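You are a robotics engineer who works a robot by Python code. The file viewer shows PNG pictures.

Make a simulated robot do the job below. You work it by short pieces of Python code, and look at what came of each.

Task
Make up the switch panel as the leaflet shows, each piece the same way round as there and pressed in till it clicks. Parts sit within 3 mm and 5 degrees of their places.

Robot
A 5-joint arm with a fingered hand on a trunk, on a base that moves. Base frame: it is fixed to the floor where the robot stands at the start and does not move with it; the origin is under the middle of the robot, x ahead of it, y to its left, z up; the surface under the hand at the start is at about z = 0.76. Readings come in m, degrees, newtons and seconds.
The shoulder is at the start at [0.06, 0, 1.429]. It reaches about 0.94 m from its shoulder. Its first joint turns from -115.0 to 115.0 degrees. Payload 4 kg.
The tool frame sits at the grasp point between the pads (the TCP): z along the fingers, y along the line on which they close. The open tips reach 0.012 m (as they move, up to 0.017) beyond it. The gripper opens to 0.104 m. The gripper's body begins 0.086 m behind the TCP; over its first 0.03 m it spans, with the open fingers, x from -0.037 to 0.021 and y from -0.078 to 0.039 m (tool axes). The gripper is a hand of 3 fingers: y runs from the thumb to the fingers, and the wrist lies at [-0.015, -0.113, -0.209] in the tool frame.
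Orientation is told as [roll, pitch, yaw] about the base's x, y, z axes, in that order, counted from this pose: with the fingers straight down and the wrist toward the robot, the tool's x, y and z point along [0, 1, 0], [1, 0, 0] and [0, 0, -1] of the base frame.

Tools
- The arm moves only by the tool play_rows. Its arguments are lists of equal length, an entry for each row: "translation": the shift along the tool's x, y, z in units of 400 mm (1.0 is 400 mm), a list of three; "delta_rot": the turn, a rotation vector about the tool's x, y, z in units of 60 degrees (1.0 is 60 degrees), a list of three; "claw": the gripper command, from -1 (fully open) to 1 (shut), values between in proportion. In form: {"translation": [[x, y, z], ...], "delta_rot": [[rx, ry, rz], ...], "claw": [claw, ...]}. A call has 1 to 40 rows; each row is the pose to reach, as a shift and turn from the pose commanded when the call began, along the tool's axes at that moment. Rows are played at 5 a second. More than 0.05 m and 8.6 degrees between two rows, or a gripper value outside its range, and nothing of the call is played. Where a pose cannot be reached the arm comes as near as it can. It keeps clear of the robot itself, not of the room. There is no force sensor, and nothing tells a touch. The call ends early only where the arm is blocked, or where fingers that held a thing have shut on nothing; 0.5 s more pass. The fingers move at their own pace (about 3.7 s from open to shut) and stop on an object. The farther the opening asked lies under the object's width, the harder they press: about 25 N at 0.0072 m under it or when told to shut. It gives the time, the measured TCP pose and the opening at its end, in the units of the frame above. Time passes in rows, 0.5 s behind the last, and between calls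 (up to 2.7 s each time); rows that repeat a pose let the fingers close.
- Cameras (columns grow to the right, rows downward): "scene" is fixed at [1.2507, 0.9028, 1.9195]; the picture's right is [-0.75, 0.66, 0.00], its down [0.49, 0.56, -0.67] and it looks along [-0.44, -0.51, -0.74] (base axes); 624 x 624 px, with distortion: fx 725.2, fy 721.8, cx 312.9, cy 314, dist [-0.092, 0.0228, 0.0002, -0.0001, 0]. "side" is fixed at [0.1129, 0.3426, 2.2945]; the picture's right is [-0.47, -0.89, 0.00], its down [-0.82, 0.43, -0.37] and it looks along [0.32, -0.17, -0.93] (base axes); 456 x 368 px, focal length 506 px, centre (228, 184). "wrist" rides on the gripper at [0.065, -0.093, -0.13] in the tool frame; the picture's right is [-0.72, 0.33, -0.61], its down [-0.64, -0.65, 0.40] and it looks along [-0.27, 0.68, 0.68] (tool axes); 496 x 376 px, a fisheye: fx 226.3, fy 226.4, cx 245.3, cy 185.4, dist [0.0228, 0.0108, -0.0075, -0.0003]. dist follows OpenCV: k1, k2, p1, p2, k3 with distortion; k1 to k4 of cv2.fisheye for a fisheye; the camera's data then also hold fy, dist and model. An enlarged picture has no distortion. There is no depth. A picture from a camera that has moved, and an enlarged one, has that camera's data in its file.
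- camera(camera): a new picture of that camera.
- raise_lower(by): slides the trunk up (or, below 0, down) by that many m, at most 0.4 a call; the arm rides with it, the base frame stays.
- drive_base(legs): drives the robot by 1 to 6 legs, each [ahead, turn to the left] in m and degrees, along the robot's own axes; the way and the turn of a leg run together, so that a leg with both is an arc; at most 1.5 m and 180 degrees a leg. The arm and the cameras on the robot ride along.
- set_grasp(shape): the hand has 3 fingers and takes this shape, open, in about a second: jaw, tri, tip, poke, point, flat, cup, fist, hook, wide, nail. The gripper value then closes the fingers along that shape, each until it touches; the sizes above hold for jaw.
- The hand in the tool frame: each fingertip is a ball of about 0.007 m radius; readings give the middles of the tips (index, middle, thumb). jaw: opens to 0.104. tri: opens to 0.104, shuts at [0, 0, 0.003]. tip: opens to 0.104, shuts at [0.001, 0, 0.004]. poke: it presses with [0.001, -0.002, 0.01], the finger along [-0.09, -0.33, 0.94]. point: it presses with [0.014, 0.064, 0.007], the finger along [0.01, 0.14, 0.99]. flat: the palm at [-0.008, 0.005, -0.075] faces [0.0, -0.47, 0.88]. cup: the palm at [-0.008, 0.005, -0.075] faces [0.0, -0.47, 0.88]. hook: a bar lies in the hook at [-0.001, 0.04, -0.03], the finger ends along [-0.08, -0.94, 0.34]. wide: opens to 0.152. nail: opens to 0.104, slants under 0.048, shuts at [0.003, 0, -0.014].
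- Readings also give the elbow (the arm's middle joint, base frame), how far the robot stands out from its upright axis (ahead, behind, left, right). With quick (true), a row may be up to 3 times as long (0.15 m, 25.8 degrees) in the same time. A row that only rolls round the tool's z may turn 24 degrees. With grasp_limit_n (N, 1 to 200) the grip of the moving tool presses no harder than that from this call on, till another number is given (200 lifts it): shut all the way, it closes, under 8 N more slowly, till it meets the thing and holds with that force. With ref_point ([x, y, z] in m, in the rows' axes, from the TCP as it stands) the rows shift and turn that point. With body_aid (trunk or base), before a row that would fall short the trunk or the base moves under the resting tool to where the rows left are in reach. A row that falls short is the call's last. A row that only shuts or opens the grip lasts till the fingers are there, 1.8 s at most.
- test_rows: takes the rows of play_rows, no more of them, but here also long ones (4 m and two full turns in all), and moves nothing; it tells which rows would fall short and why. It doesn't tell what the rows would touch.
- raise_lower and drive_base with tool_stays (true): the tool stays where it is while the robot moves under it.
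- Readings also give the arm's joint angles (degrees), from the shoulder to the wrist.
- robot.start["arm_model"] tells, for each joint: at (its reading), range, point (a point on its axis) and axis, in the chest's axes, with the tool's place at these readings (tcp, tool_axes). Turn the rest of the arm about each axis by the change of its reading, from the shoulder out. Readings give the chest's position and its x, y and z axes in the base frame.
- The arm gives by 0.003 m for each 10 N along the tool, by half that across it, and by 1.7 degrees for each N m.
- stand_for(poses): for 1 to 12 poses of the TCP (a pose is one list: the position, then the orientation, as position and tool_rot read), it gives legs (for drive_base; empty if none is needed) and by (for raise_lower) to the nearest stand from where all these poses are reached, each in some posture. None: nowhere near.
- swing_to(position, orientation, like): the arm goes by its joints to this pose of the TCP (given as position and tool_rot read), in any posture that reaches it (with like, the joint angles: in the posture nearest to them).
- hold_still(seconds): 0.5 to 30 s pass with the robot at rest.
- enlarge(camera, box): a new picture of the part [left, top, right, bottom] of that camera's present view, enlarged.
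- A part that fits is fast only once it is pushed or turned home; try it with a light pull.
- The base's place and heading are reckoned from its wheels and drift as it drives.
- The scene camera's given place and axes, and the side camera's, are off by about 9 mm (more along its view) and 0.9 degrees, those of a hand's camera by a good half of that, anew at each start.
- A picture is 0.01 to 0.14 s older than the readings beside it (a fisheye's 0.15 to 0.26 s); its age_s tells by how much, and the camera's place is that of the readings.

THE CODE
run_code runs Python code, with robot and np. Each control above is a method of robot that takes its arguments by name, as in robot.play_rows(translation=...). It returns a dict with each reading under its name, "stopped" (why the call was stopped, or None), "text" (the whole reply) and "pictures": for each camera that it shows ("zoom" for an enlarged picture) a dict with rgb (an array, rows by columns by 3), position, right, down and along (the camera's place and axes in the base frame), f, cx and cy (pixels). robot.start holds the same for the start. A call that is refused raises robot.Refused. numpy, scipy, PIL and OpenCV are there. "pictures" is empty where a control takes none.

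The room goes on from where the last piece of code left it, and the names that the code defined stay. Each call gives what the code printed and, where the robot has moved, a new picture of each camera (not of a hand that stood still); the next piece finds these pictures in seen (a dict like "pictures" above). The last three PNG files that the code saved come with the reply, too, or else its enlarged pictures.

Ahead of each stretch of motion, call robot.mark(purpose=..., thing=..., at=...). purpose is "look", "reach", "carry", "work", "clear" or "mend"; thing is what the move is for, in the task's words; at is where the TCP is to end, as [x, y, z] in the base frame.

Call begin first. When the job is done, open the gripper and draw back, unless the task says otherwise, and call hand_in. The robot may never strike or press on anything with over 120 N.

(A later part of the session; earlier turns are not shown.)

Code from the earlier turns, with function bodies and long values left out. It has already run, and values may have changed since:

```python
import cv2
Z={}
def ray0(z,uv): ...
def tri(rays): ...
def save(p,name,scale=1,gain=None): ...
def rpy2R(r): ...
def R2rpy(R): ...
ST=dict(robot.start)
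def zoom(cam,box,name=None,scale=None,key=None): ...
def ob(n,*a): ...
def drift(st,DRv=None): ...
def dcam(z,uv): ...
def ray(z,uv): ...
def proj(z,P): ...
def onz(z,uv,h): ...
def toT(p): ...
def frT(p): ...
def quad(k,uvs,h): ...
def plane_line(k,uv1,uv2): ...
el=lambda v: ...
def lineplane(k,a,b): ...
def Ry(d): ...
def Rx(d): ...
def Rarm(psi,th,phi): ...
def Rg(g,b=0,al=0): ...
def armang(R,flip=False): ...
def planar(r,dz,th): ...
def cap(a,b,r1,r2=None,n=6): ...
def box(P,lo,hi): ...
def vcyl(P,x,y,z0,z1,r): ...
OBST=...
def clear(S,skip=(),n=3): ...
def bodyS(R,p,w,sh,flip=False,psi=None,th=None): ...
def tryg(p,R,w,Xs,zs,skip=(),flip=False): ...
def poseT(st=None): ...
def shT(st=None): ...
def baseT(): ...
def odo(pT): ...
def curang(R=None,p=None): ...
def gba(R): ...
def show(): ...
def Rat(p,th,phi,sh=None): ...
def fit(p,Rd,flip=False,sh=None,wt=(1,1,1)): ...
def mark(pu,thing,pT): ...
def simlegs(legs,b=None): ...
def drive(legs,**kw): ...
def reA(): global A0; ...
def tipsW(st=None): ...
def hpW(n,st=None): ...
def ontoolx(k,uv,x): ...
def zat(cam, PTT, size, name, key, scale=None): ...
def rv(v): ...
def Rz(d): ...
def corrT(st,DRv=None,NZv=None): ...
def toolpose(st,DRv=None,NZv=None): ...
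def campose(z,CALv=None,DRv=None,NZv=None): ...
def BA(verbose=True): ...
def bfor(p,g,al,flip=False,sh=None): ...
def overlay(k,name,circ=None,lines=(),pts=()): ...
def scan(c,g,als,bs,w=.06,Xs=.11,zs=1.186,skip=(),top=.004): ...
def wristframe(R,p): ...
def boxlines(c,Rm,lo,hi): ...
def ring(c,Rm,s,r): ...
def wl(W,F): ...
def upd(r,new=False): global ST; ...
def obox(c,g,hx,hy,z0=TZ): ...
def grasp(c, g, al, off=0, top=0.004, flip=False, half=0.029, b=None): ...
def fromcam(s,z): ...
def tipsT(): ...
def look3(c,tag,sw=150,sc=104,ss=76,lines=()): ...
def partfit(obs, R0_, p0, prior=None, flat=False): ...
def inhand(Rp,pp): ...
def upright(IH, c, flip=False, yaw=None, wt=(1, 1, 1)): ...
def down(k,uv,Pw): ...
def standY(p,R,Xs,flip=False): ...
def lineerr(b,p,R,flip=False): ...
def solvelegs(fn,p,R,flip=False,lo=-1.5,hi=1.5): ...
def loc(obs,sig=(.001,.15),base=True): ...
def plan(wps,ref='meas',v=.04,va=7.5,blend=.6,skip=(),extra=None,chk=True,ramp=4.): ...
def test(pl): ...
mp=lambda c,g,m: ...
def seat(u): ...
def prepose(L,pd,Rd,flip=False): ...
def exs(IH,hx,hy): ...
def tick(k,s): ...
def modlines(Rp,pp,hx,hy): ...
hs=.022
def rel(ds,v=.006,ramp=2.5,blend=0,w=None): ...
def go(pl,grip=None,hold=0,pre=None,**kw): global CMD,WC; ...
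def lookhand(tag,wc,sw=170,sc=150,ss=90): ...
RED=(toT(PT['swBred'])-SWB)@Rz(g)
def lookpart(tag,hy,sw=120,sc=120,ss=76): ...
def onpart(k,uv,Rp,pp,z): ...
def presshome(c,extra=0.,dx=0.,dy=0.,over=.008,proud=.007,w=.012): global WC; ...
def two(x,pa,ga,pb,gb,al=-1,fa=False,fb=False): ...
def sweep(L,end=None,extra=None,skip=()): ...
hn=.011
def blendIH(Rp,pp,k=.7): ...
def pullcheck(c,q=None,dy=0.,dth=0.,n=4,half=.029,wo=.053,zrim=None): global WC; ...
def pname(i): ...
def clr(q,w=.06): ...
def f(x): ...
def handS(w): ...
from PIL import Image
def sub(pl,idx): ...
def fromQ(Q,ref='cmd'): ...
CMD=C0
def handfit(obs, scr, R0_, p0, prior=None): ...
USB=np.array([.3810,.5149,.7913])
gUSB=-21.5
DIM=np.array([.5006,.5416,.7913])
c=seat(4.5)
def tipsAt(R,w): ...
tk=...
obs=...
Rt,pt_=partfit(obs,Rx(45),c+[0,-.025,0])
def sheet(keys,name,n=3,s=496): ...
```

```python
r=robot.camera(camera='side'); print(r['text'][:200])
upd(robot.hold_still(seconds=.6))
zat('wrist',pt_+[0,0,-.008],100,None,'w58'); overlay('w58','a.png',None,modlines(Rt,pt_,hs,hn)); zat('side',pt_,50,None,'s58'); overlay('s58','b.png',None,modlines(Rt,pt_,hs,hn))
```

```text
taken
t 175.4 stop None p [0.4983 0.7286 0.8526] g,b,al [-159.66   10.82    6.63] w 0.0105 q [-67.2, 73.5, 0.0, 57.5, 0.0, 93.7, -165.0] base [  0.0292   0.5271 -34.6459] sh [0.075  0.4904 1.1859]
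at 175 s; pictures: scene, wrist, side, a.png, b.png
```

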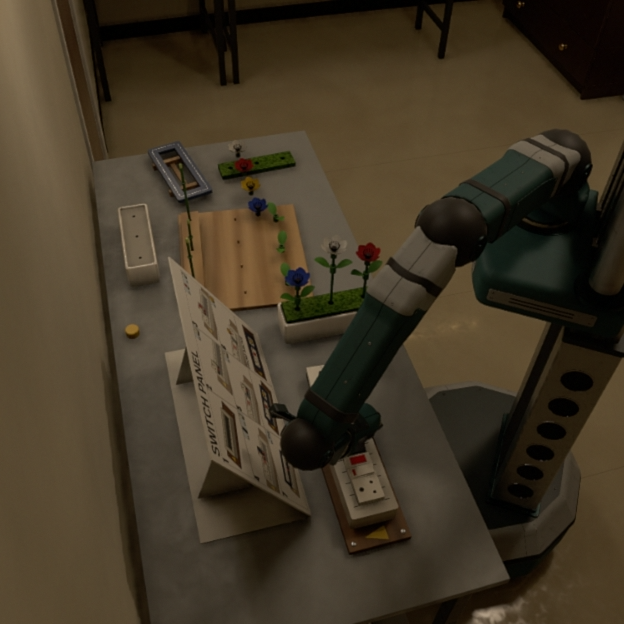

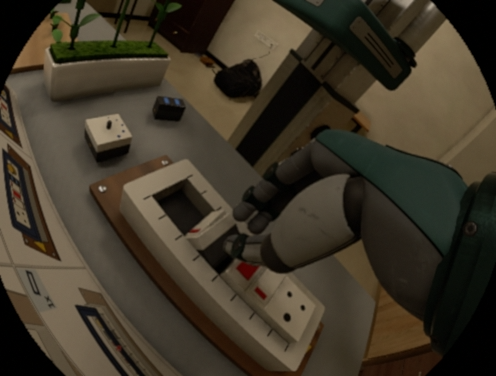

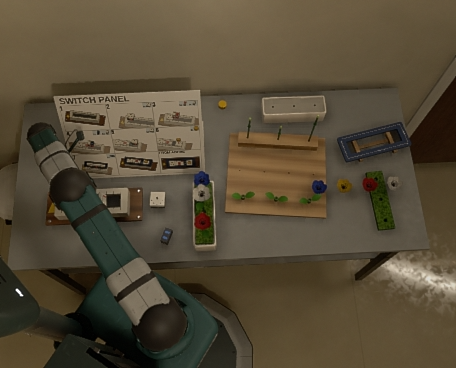

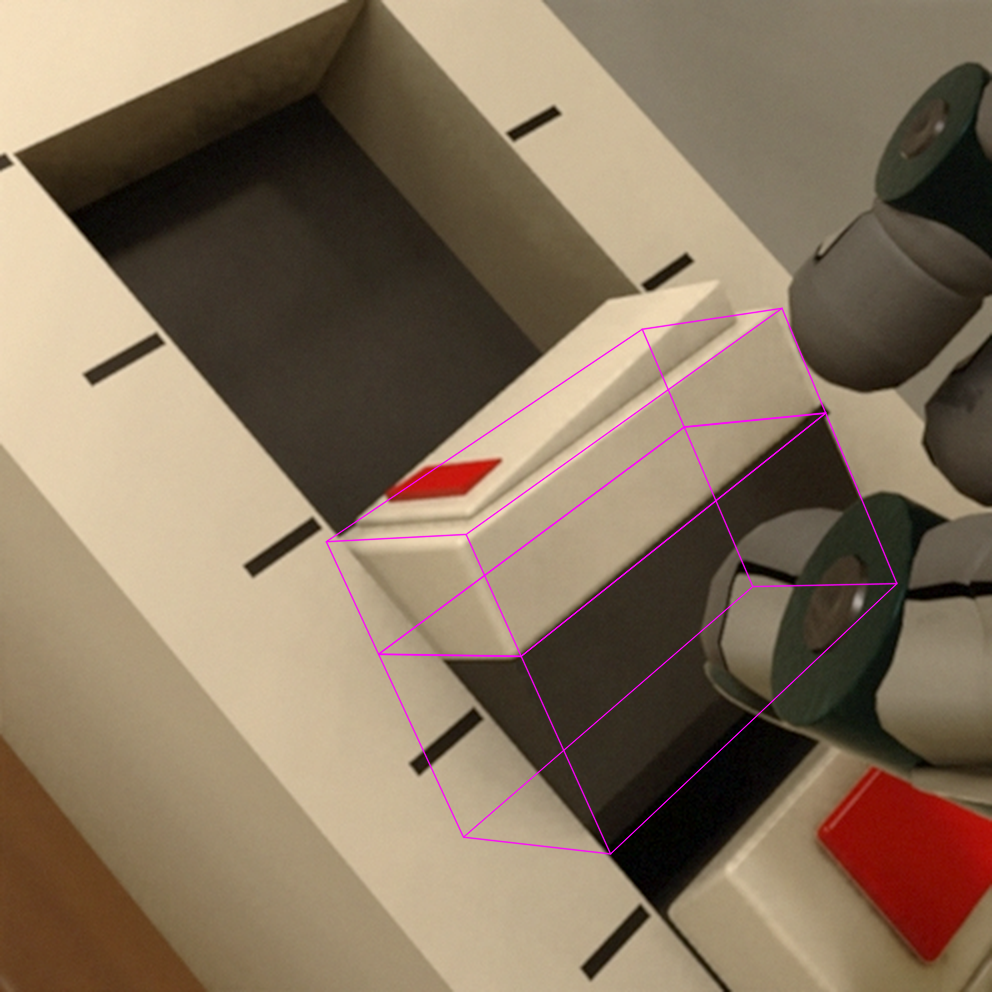

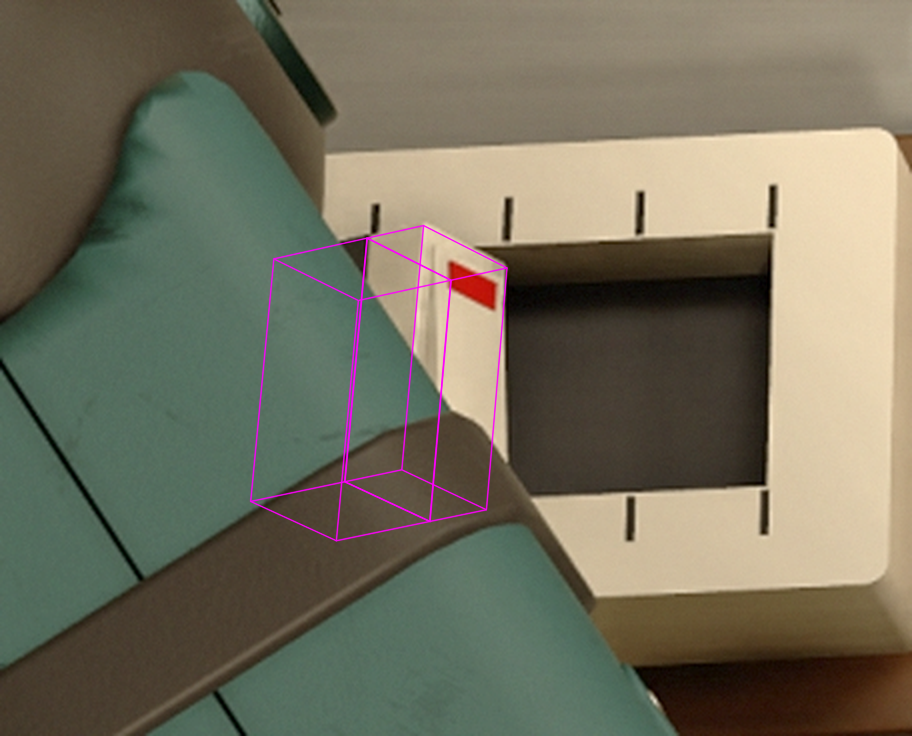

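```python
OBST['new']=lambda P,c=c.copy():box(P-c,[-hs,-.037,-.03],[hs,.007,.005])
from scipy.optimize import fsolve
Ru=Rg(gUSB,0,0); Rs_=Rg(0,0,0)
def f(x):
    b=simlegs([list(x)])[-1]; return [lineerr(b,USB+Rz(gUSB)@[0,.002,0],Ru)[0],lineerr(b,seat(5.5)+[0,.002,0],Rs_)[0]]
x=fsolve(f,[-.28,-50]); L=[list(x)]; b=simlegs(L)[-1]; print(L,b,lineerr(b,USB,Ru),lineerr(b,seat(5.5),Rs_))
pd=c+[0,-.02,.06]
pt,th_,ph_=prepose(L,pd,Rs_); print(pt,th_,ph_)
_,th,phi=curang(*CMD)
pl=plan([[*(CMD[1]+[0,0,.03]),th+2,phi+4,.03],[*pt,th_,ph_,.07]],ref='cmd',va=8); print(test(pl)); sweep(L,pl['end'])
b0=baseT()
for t in np.linspace(0,1,6):
    b=simlegs([[x[0]*t,x[1]*t]])[-1]; print(np.round(b,3),np.round(Rz(b[2]-b0[2])@(pt-np.r_[b0[:2],0])+np.r_[b[:2],0],3))
```

```text
[[np.float64(-0.282069821489151), np.float64(-41.12494385084842)]] [ -0.1283   0.7538 -75.7709] (np.float64(-0.001999999996555882), np.float64(0.41292338985804333)) (np.float64(-0.0019999999965559013), np.float64(0.49405080985796046))
[0.526  0.9043 0.8816] 37.00270815461324 -0.002685312188500403
25 rows; clearance [((26, 9), 'socket'), ((28, 0), 'new'), ((42, 9), 'housing'), ((80, 10), 'plate')]
True
sweep [(45, 'new'), (46, 'socket'), (61, 'housing')]
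[  0.029   0.527 -34.646] [0.526 0.904 0.882]
[ -0.015   0.562 -42.871] [0.531 0.865 0.882]
[ -0.053   0.604 -51.096] [0.53  0.825 0.882]
[ -0.085   0.65  -59.321] [0.523 0.785 0.882]
[ -0.111   0.7   -67.546] [0.511 0.747 0.882]
[ -0.128   0.754 -75.771] [0.494 0.711 0.882]
at 175 s; pictures: scene, wrist, side
```

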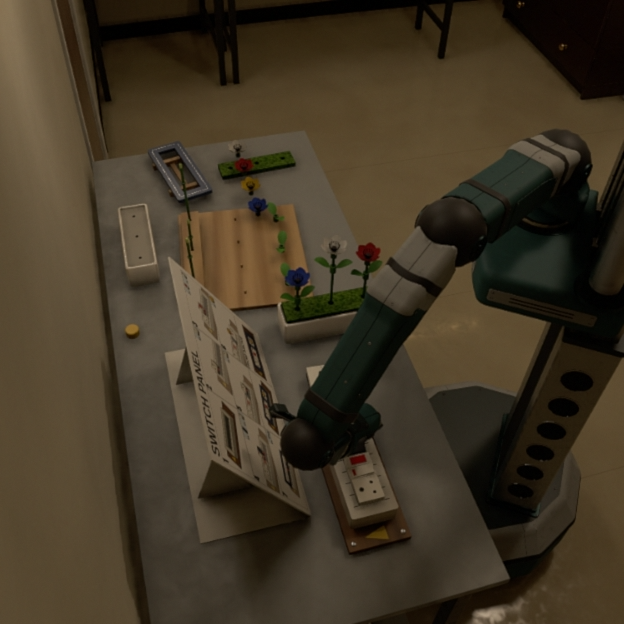

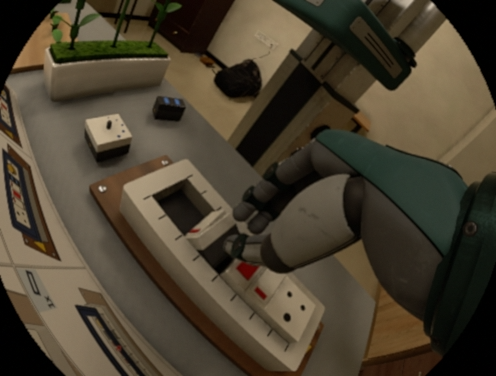

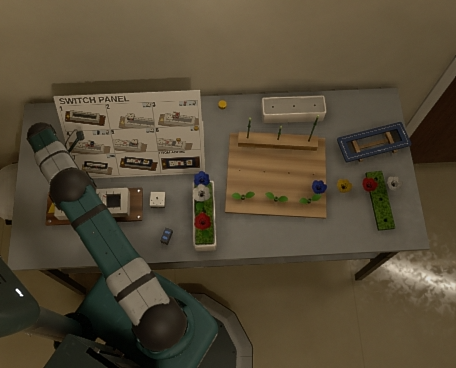

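```python
mark('mend','switch',c+[0,-.0195,0])
go(pl)
r=upd(robot.set_grasp(shape='tip')); WC=.104; print(r['fingertips'])
drive([[x[0],x[1]+.7]])
print(ST['fingertips'])
lookhand('59',c,200,170,100)
print('ticks',[(k,s,np.round(proj('w59',frT(tick(k,s)))).astype(int).tolist()) for k in range(9) for s in 'FN'])
```

```text
t 180.6 stop None p [0.5263 0.903  0.882 ] g,b,al [41.3  -0.32 -0.12] w 0.0712 q [-76.0, 49.7, 0.0, 99.3, 0.0, -5.9, -0.2] base [  0.0292   0.5271 -34.6459] sh [0.0751 0.4906 1.1859]
err mm [ 0.4 -1.3  0.4] deg [-0.32 -0.12  0.16]
t 181.5 stop None p [0.5263 0.9028 0.8821] g,b,al [41.34 -0.4  -0.13] w 0.0947 q [-76.0, 49.7, 0.0, 99.3, 0.0, -5.9, -0.3] base [  0.0292   0.5271 -34.6459] sh [0.075  0.4904 1.1859]
[[0.0013, 0.0542, 0.0039], [-0.0091, -0.0044, -0.0421], [0.0, -0.0589, 0.0015]]
t 184.4 stop None p [0.4912 0.7123 0.8818] g,b,al [-0.3   0.06 -0.19] w 0.0946 q [-76.0, 49.6, 0.0, 99.3, 0.0, -5.8, 0.2] base [ -0.1353   0.7586 -76.2459] sh [-0.1187  0.6987  1.1854]
[[-0.0002, 0.0544, 0.0043], [-0.0087, -0.0041, -0.0468], [0.0, -0.0589, 0.0015]]
c [[416.0, 399.0], [504.0, 344.0], [389.0, 333.0], [475.0, 278.0], [823.0, 487.0]]
s [[409.0, 254.0], [389.0, 310.0], [491.0, 249.0], [473.0, 305.0], [127.0, 541.0]]
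ticks [(0, 'F', [289, 93]), (0, 'N', [86, 244]), (1, 'F', [370, 155]), (1, 'N', [191, 314]), (2, 'F', [445, 213]), (2, 'N', [289, 379]), (3, 'F', [516, 268]), (3, 'N', [380, 440]), (4, 'F', [583, 320]), (4, 'N', [465, 496]), (5, 'F', [647, 369]), (5, 'N', [544, 549]), (6, 'F', [707, 416]), (6, 'N', [619, 599]), (7, 'F', [764, 460]), (7, 'N', [689, 645]), (8, 'F', [818, 502]), (8, 'N', [755, 689])]
at 188 s; pictures: scene, wrist, side, a.png, b.png, c.png
```

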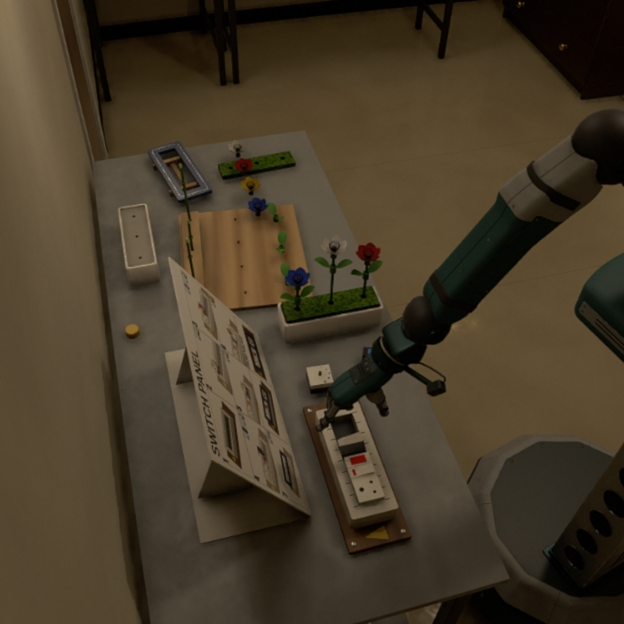

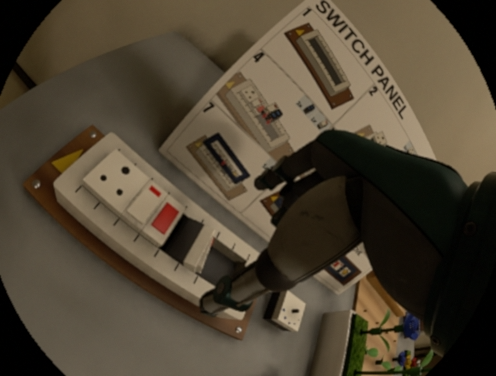

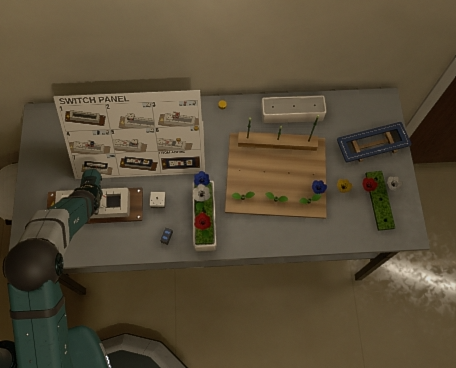

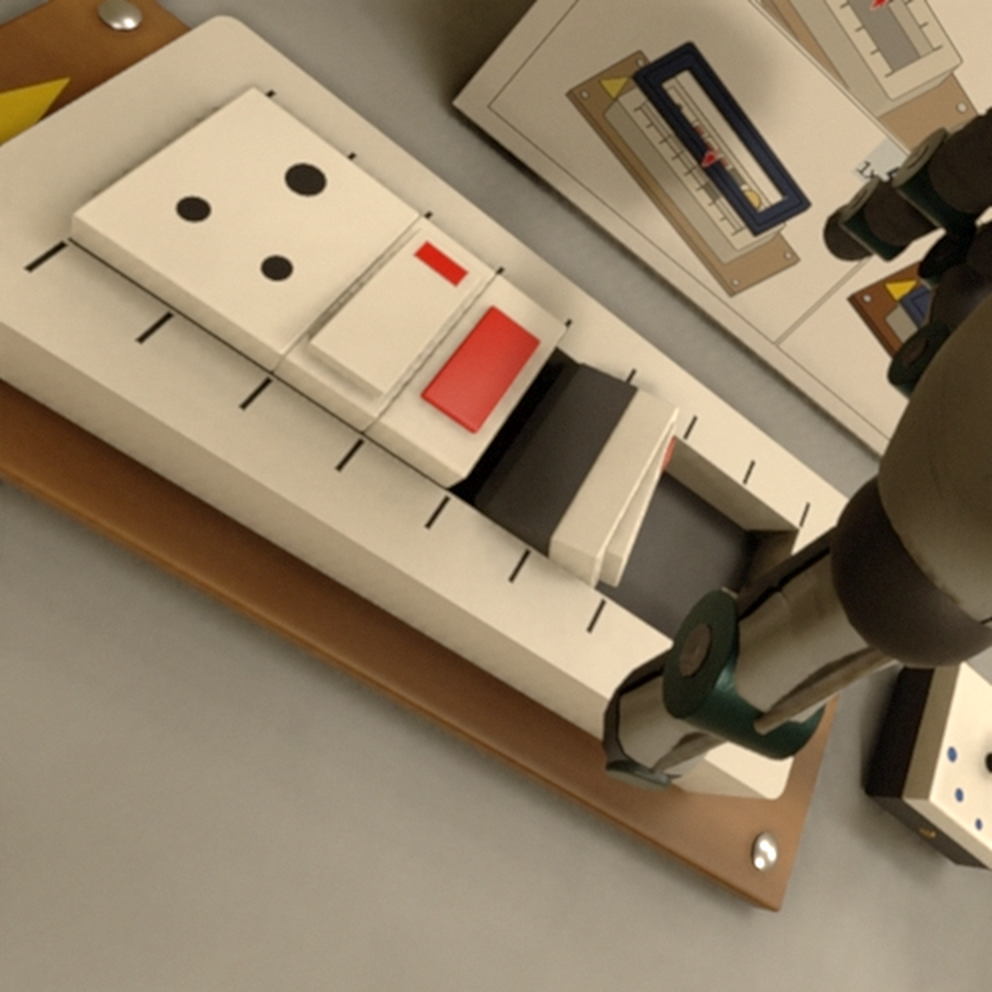

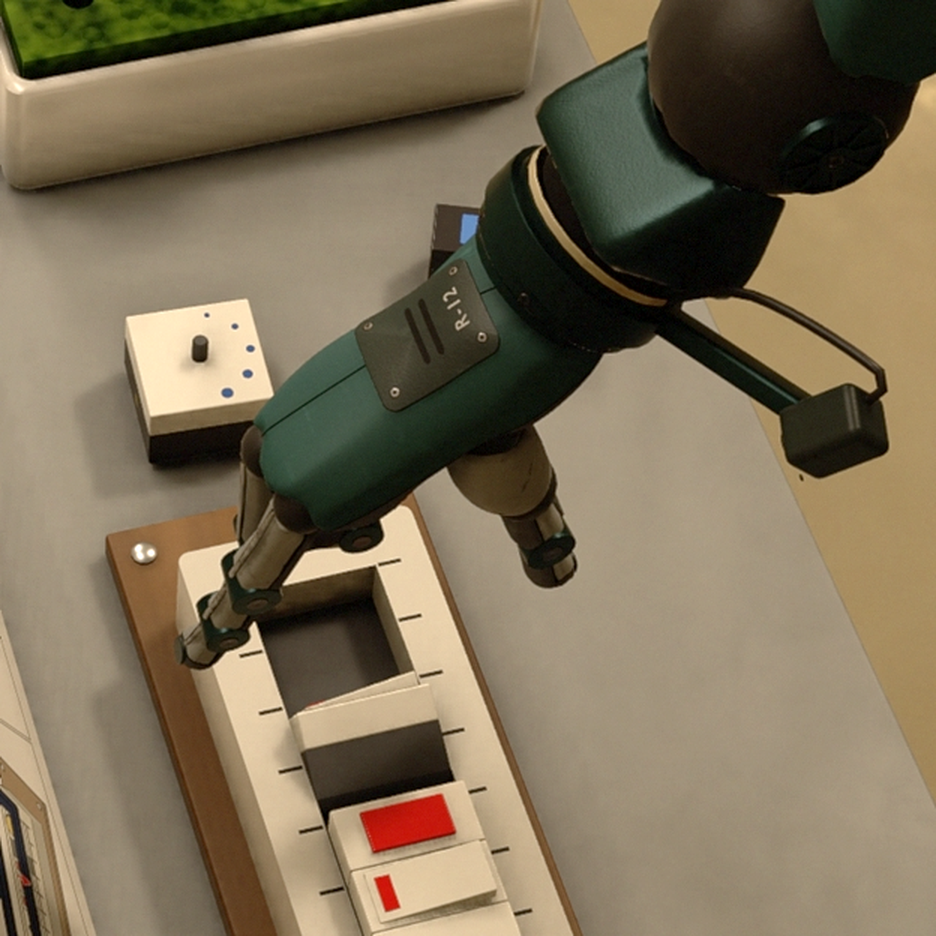

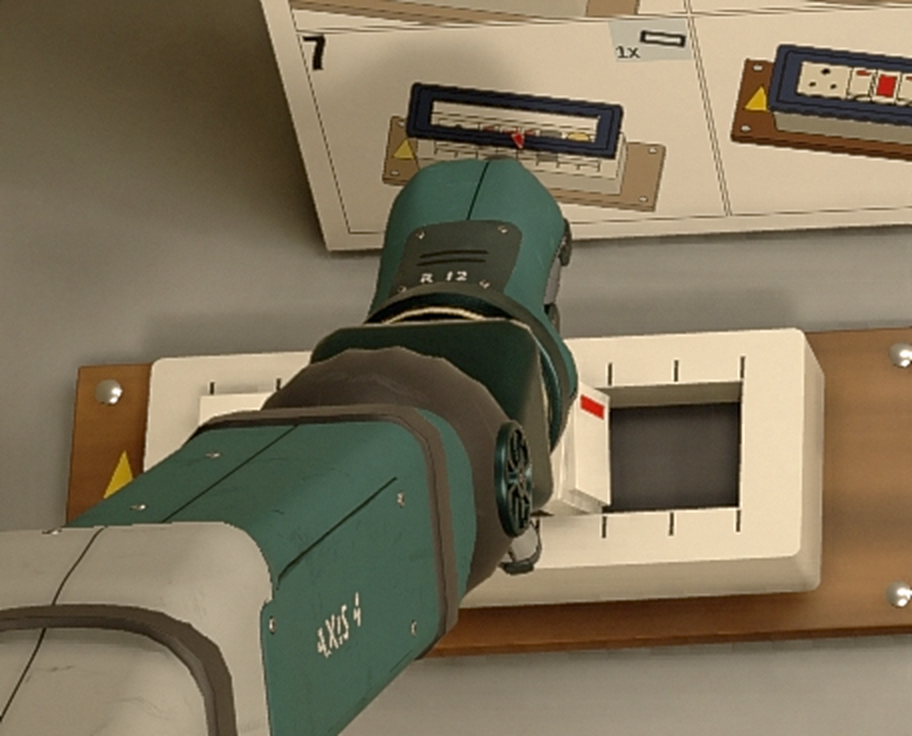

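```python
tk=[(0,'N',46,256),(1,'N',154.5,327.5),(2,'N',256,393.5),(3,'N',349.5,455),(4,'N',437,512),(5,'N',519.5,566),(6,'N',596.5,616),(6,'F',691,427),(7,'F',749.5,472),(8,'F',805,515)]
loc([('w59',(u,v),tick(k,s)) for k,s,u,v in tk]+[('c59',(394,392),'sc1'),('c59',(482,337),'sc2'),('c59',(367,326),'sc3'),('c59',(452,271),'sc4'),('s59',(420,235),'sc1'),('s59',(503,230),'sc3'),('s59',(485,285),'sc4')])
zat('wrist',pt_+[0,.01,-.006],90,None,'w60'); overlay('w60','a.png',None,modlines(Rt,pt_,hs,hn)[:2]); zat('scene',pt_+[0,.01,-.006],60,None,'c60'); overlay('c60','b.png',None,modlines(Rt,pt_,hs,hn)[:2]); zat('side',pt_,50,None,'s60'); overlay('s60','c.png',None,modlines(Rt,pt_,hs,hn)[:2])
```

```text
res [0.  0.1 0.1 0.1 0.1 0.1 0.  0.2 0.2 0.2 0.2 0.2 0.  0.2 0.2 0.1 0.1] drift [-0.0091  0.0011 -0.2361] nz [ 0.     -0.      0.0008  0.1506 -0.0867  0.0007] moved [ 0.0057 -0.003   0.0008]
t 184.4 stop None p [0.497  0.7092 0.8826] g,b,al [-0.16  0.23 -0.18] w 0.0946 q [-76.0, 49.6, 0.0, 99.3, 0.0, -5.8, 0.2] base [ -0.1297   0.7541 -76.1095] sh [-0.1129  0.6943  1.1854]
at 192 s; pictures: a.png, b.png, c.png
```

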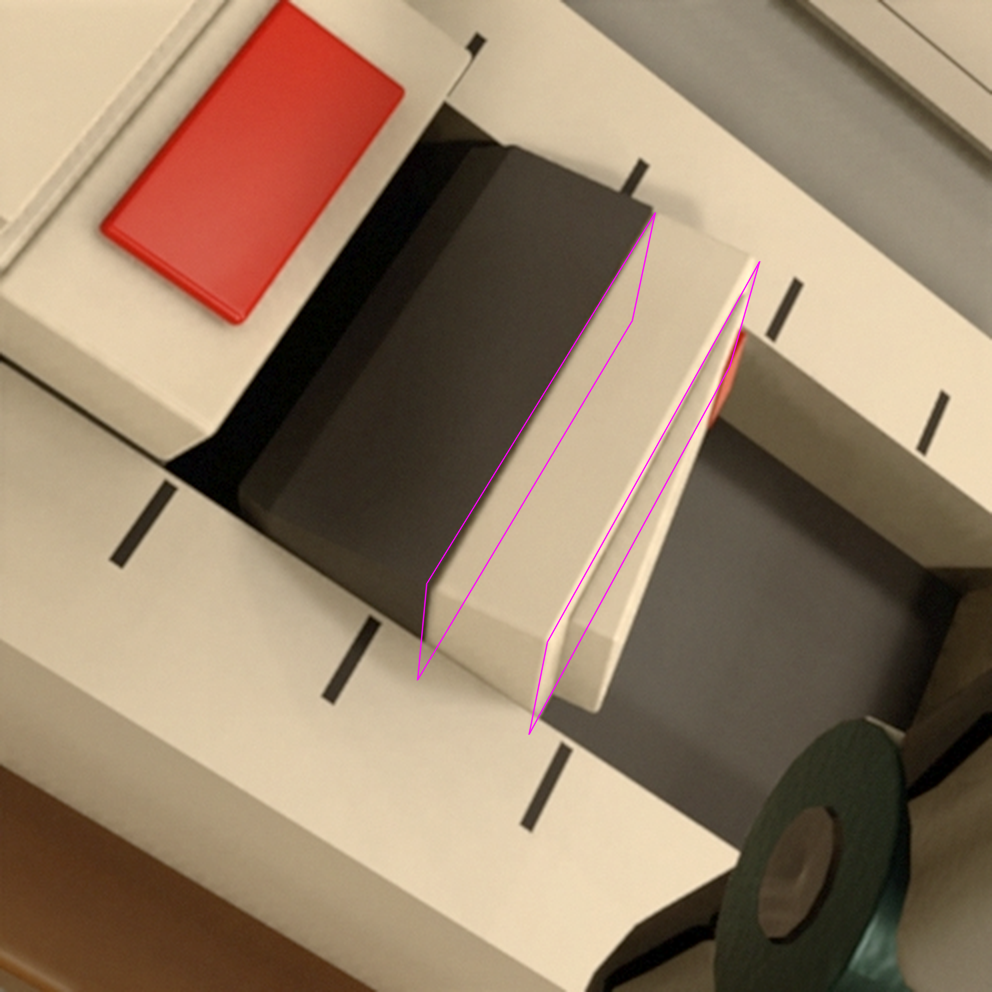

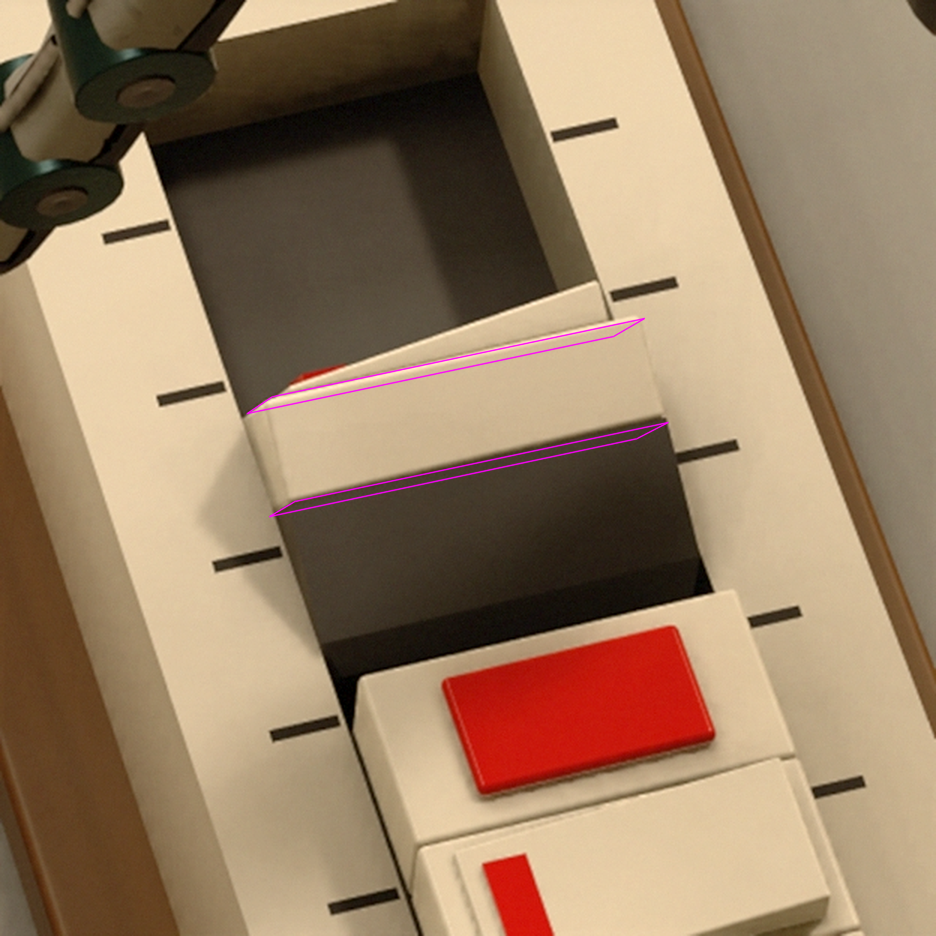

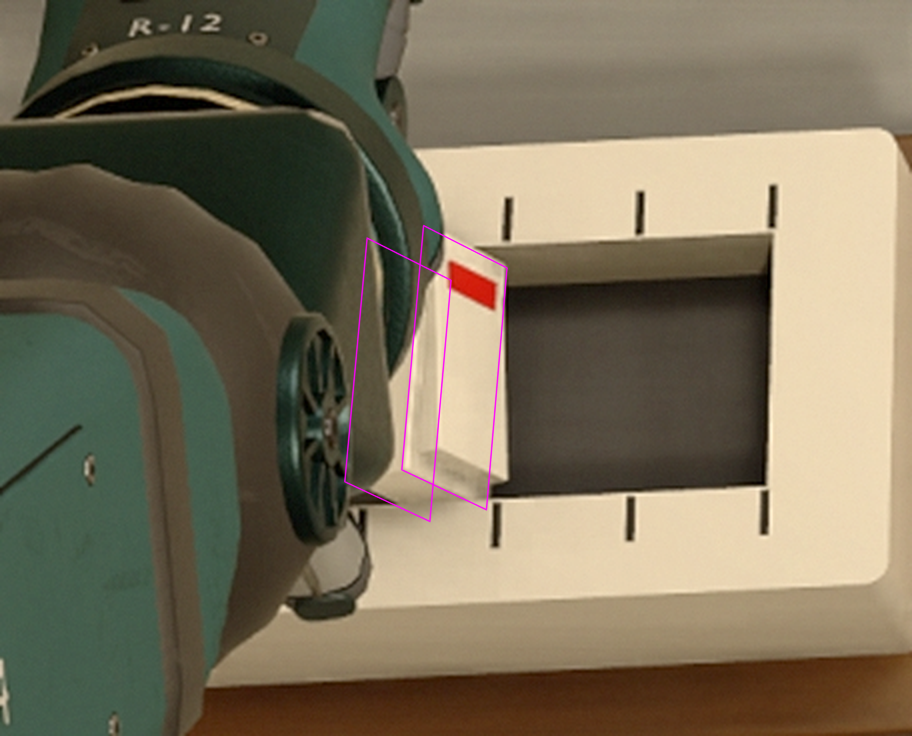

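```python
PIN=c+np.array([-.0002,-.0192,-.0038])
q=PIN+[0.0008,-.0003,.0033]; th,phi,e=fit(q,Rg(0,0,0)); print(th,phi,e)
WC=.104
pl=plan([[*(q+[0,0,.018]),th,phi,.058]],v=.008,chk=False); print(len(pl['Q']))
go(pl,hold=1); print(ST['fingertips']); print('tips',np.round((tipsT()-PIN)*1000,1))
look3(PIN+[0,0,.005],'61',sw=130,sc=90,ss=60)
print('ticks',[(k,s,np.round(proj('w61',frT(tick(k,s)))).astype(int).tolist()) for k in range(2,9) for s in 'FN'])
```

```text
37.002503951111436 0.17566197876731962 [0.1057 0.0004 0.0743]
9
t 196.5 stop None p [0.4939 0.7128 0.8393] g,b,al [-0.06  0.39 -0.19] w 0.0584 q [-76.3, 55.4, 0.0, 97.5, 0.0, -9.8, 0.4] base [ -0.1297   0.7541 -76.1095] sh [-0.1129  0.6943  1.1854]
err mm [-0.7  1.   0.2] deg [ 0.29  0.19 -0.14]
[[0.0006, 0.0356, 0.0039], [-0.0087, -0.0041, -0.0468], [-0.0007, -0.0367, 0.0031]]
tips [[ 35.7   1.3  17.5]
 [ -3.9  -8.3  68.3]
 [-36.6   0.1  18.6]]
ticks [(2, 'F', [68, -70]), (2, 'N', [-250, 263]), (3, 'F', [216, 51]), (3, 'N', [-54, 400]), (4, 'F', [354, 165]), (4, 'N', [127, 527]), (5, 'F', [484, 272]), (5, 'N', [294, 644]), (6, 'F', [606, 372]), (6, 'N', [450, 753]), (7, 'F', [721, 467]), (7, 'N', [595, 854]), (8, 'F', [830, 556]), (8, 'N', [730, 949])]
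at 197 s; pictures: scene, wrist, side, a.png, b.png, c.png
```

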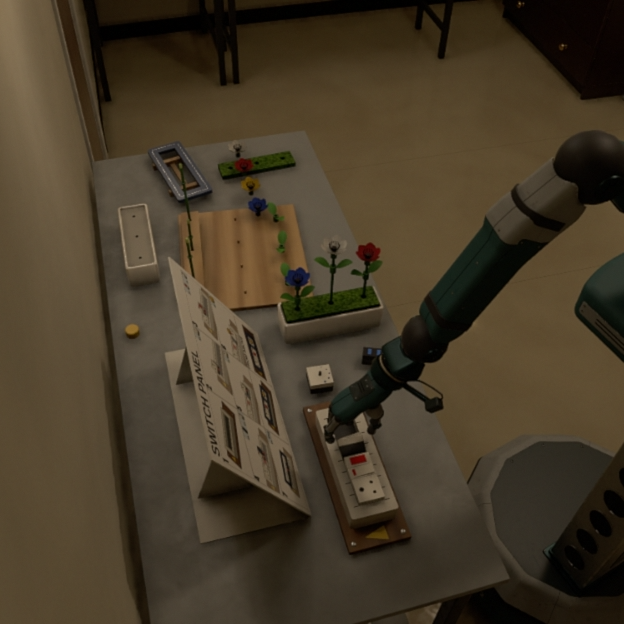

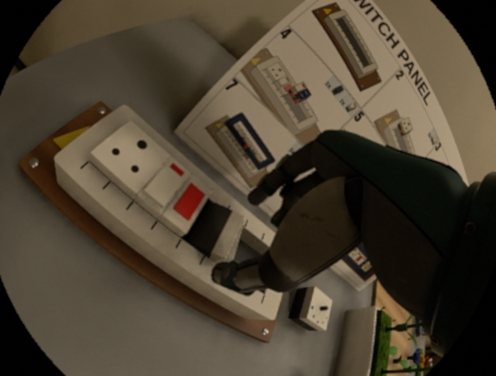

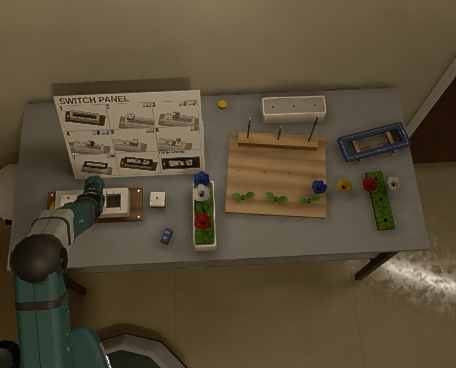

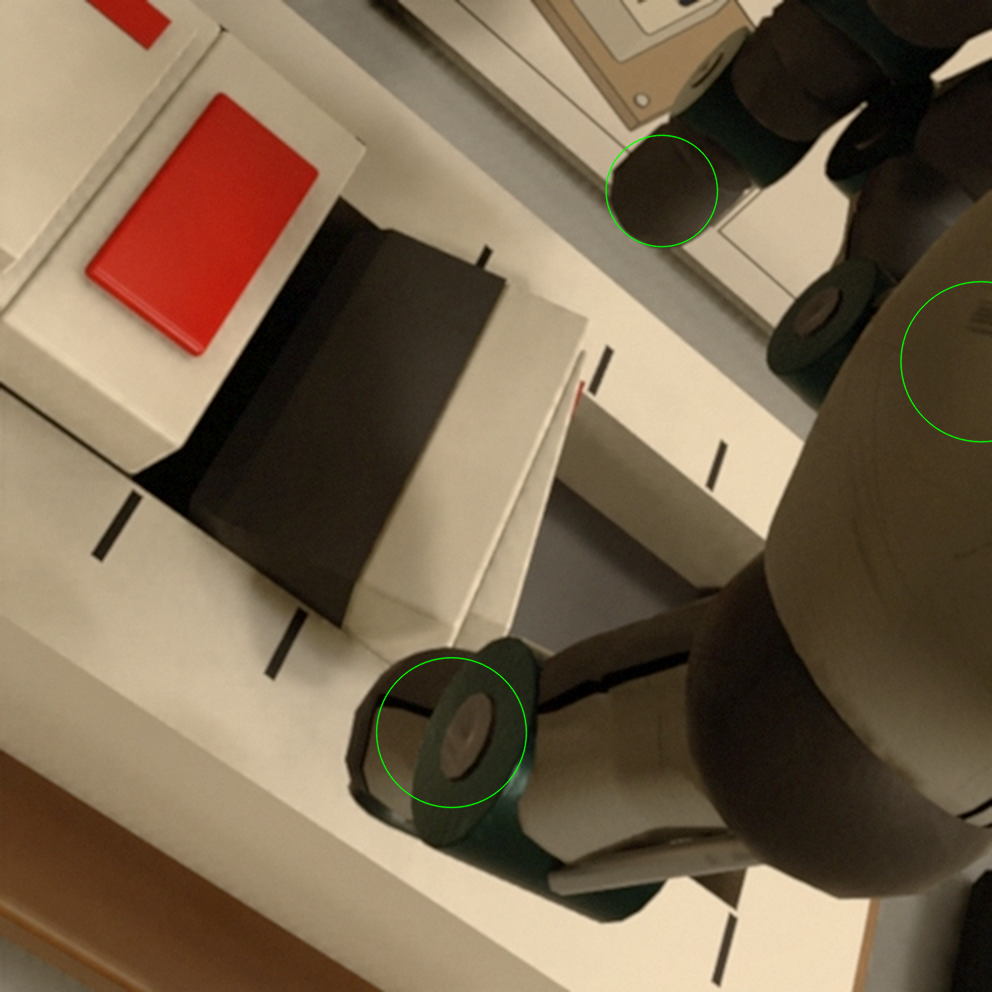

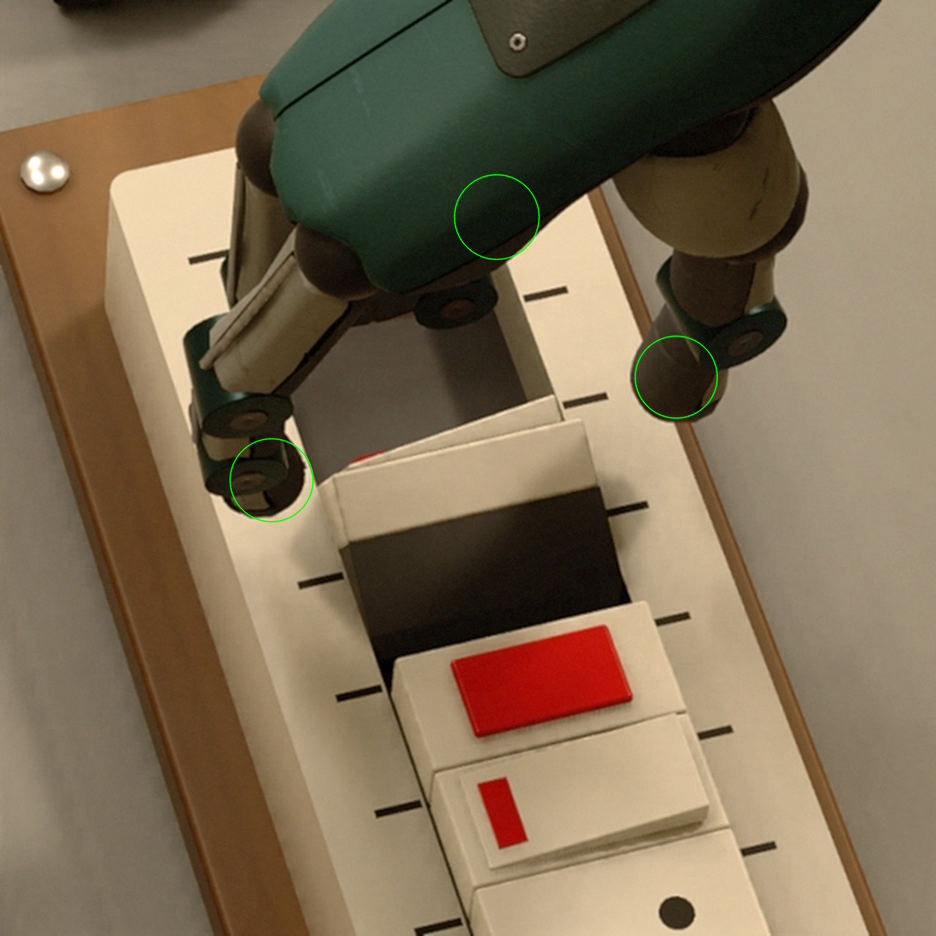

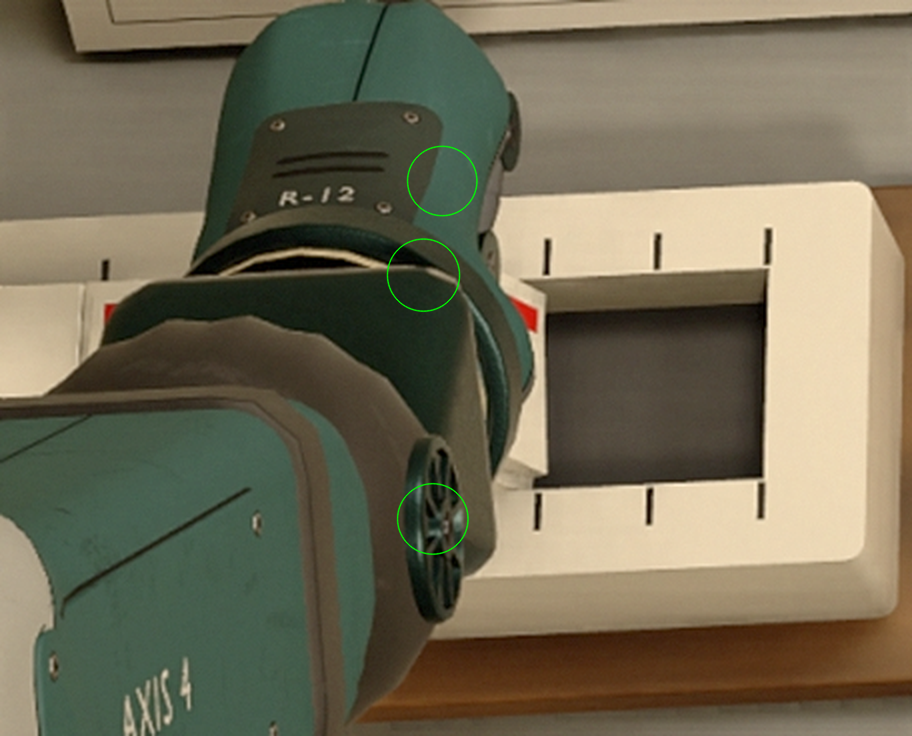

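```python
tk=[(4,'N',117,526),(5,'N',286,644),(8,'N',725,950),(6,'F',601,370),(7,'F',717,465)]
loc([('w61',(u,v),tick(k,s)) for k,s,u,v in tk]+[('c61',(517,42),'sc1'),('s61',(278,125),'sc1'),('s61',(411,117),'sc3'),('s61',(384,207),'sc4'),('s61',(249,217),'sc2')],base=False)
def pinch(): T=tipsT(); return (T[0]+T[2])/2
d=PIN-pinch(); print(d)
go(rel([[d[0],d[1],d[2]*.4,.055],[*d,.053]],v=.007,blend=.3),grip=.03,grasp_limit_n=6)
print(ST['fingertips']); print('tips',np.round((tipsT()-PIN)*1000,1))
look3(PIN+[0,.008,0],'62',sw=130,sc=90,ss=60)
```

```text
res [0.  0.  0.2 0.1 0.1 0.3 0.2 0.1 0.3 0.2] drift [-0.0091  0.0011 -0.2361] nz [ 0.0002 -0.0011  0.0005  0.1419  0.0469  0.0016] moved [ 0.0007 -0.0009 -0.0003]
t 196.5 stop None p [0.4945 0.7118 0.839 ] g,b,al [-0.06  0.33 -0.31] w 0.0584 q [-76.3, 55.4, 0.0, 97.5, 0.0, -9.8, 0.4] base [ -0.1297   0.7541 -76.1095] sh [-0.1129  0.6943  1.1854]
[-0.0002  0.0002 -0.0178]
t 198.8 stop None p [0.4948 0.7126 0.8226] g,b,al [-0.04  0.45 -0.21] w 0.0414 q [-76.3, 57.8, 0.0, 96.4, 0.0, -11.1, 0.5] base [ -0.1297   0.7541 -76.1095] sh [-0.1129  0.6943  1.1854]
err mm [0.4 0.6 1.3] deg [ 0.34  0.21 -0.14]
[[-0.0004, 0.0288, 0.004], [-0.0093, -0.0037, -0.0536], [0.0004, -0.0285, 0.003]]
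tips [[ 29.8   0.2   0.8]
 [ -2.5  -9.1  58.4]
 [-27.5   1.    2. ]]
at 199 s; pictures: scene, wrist, side, a.png, b.png, c.png
```

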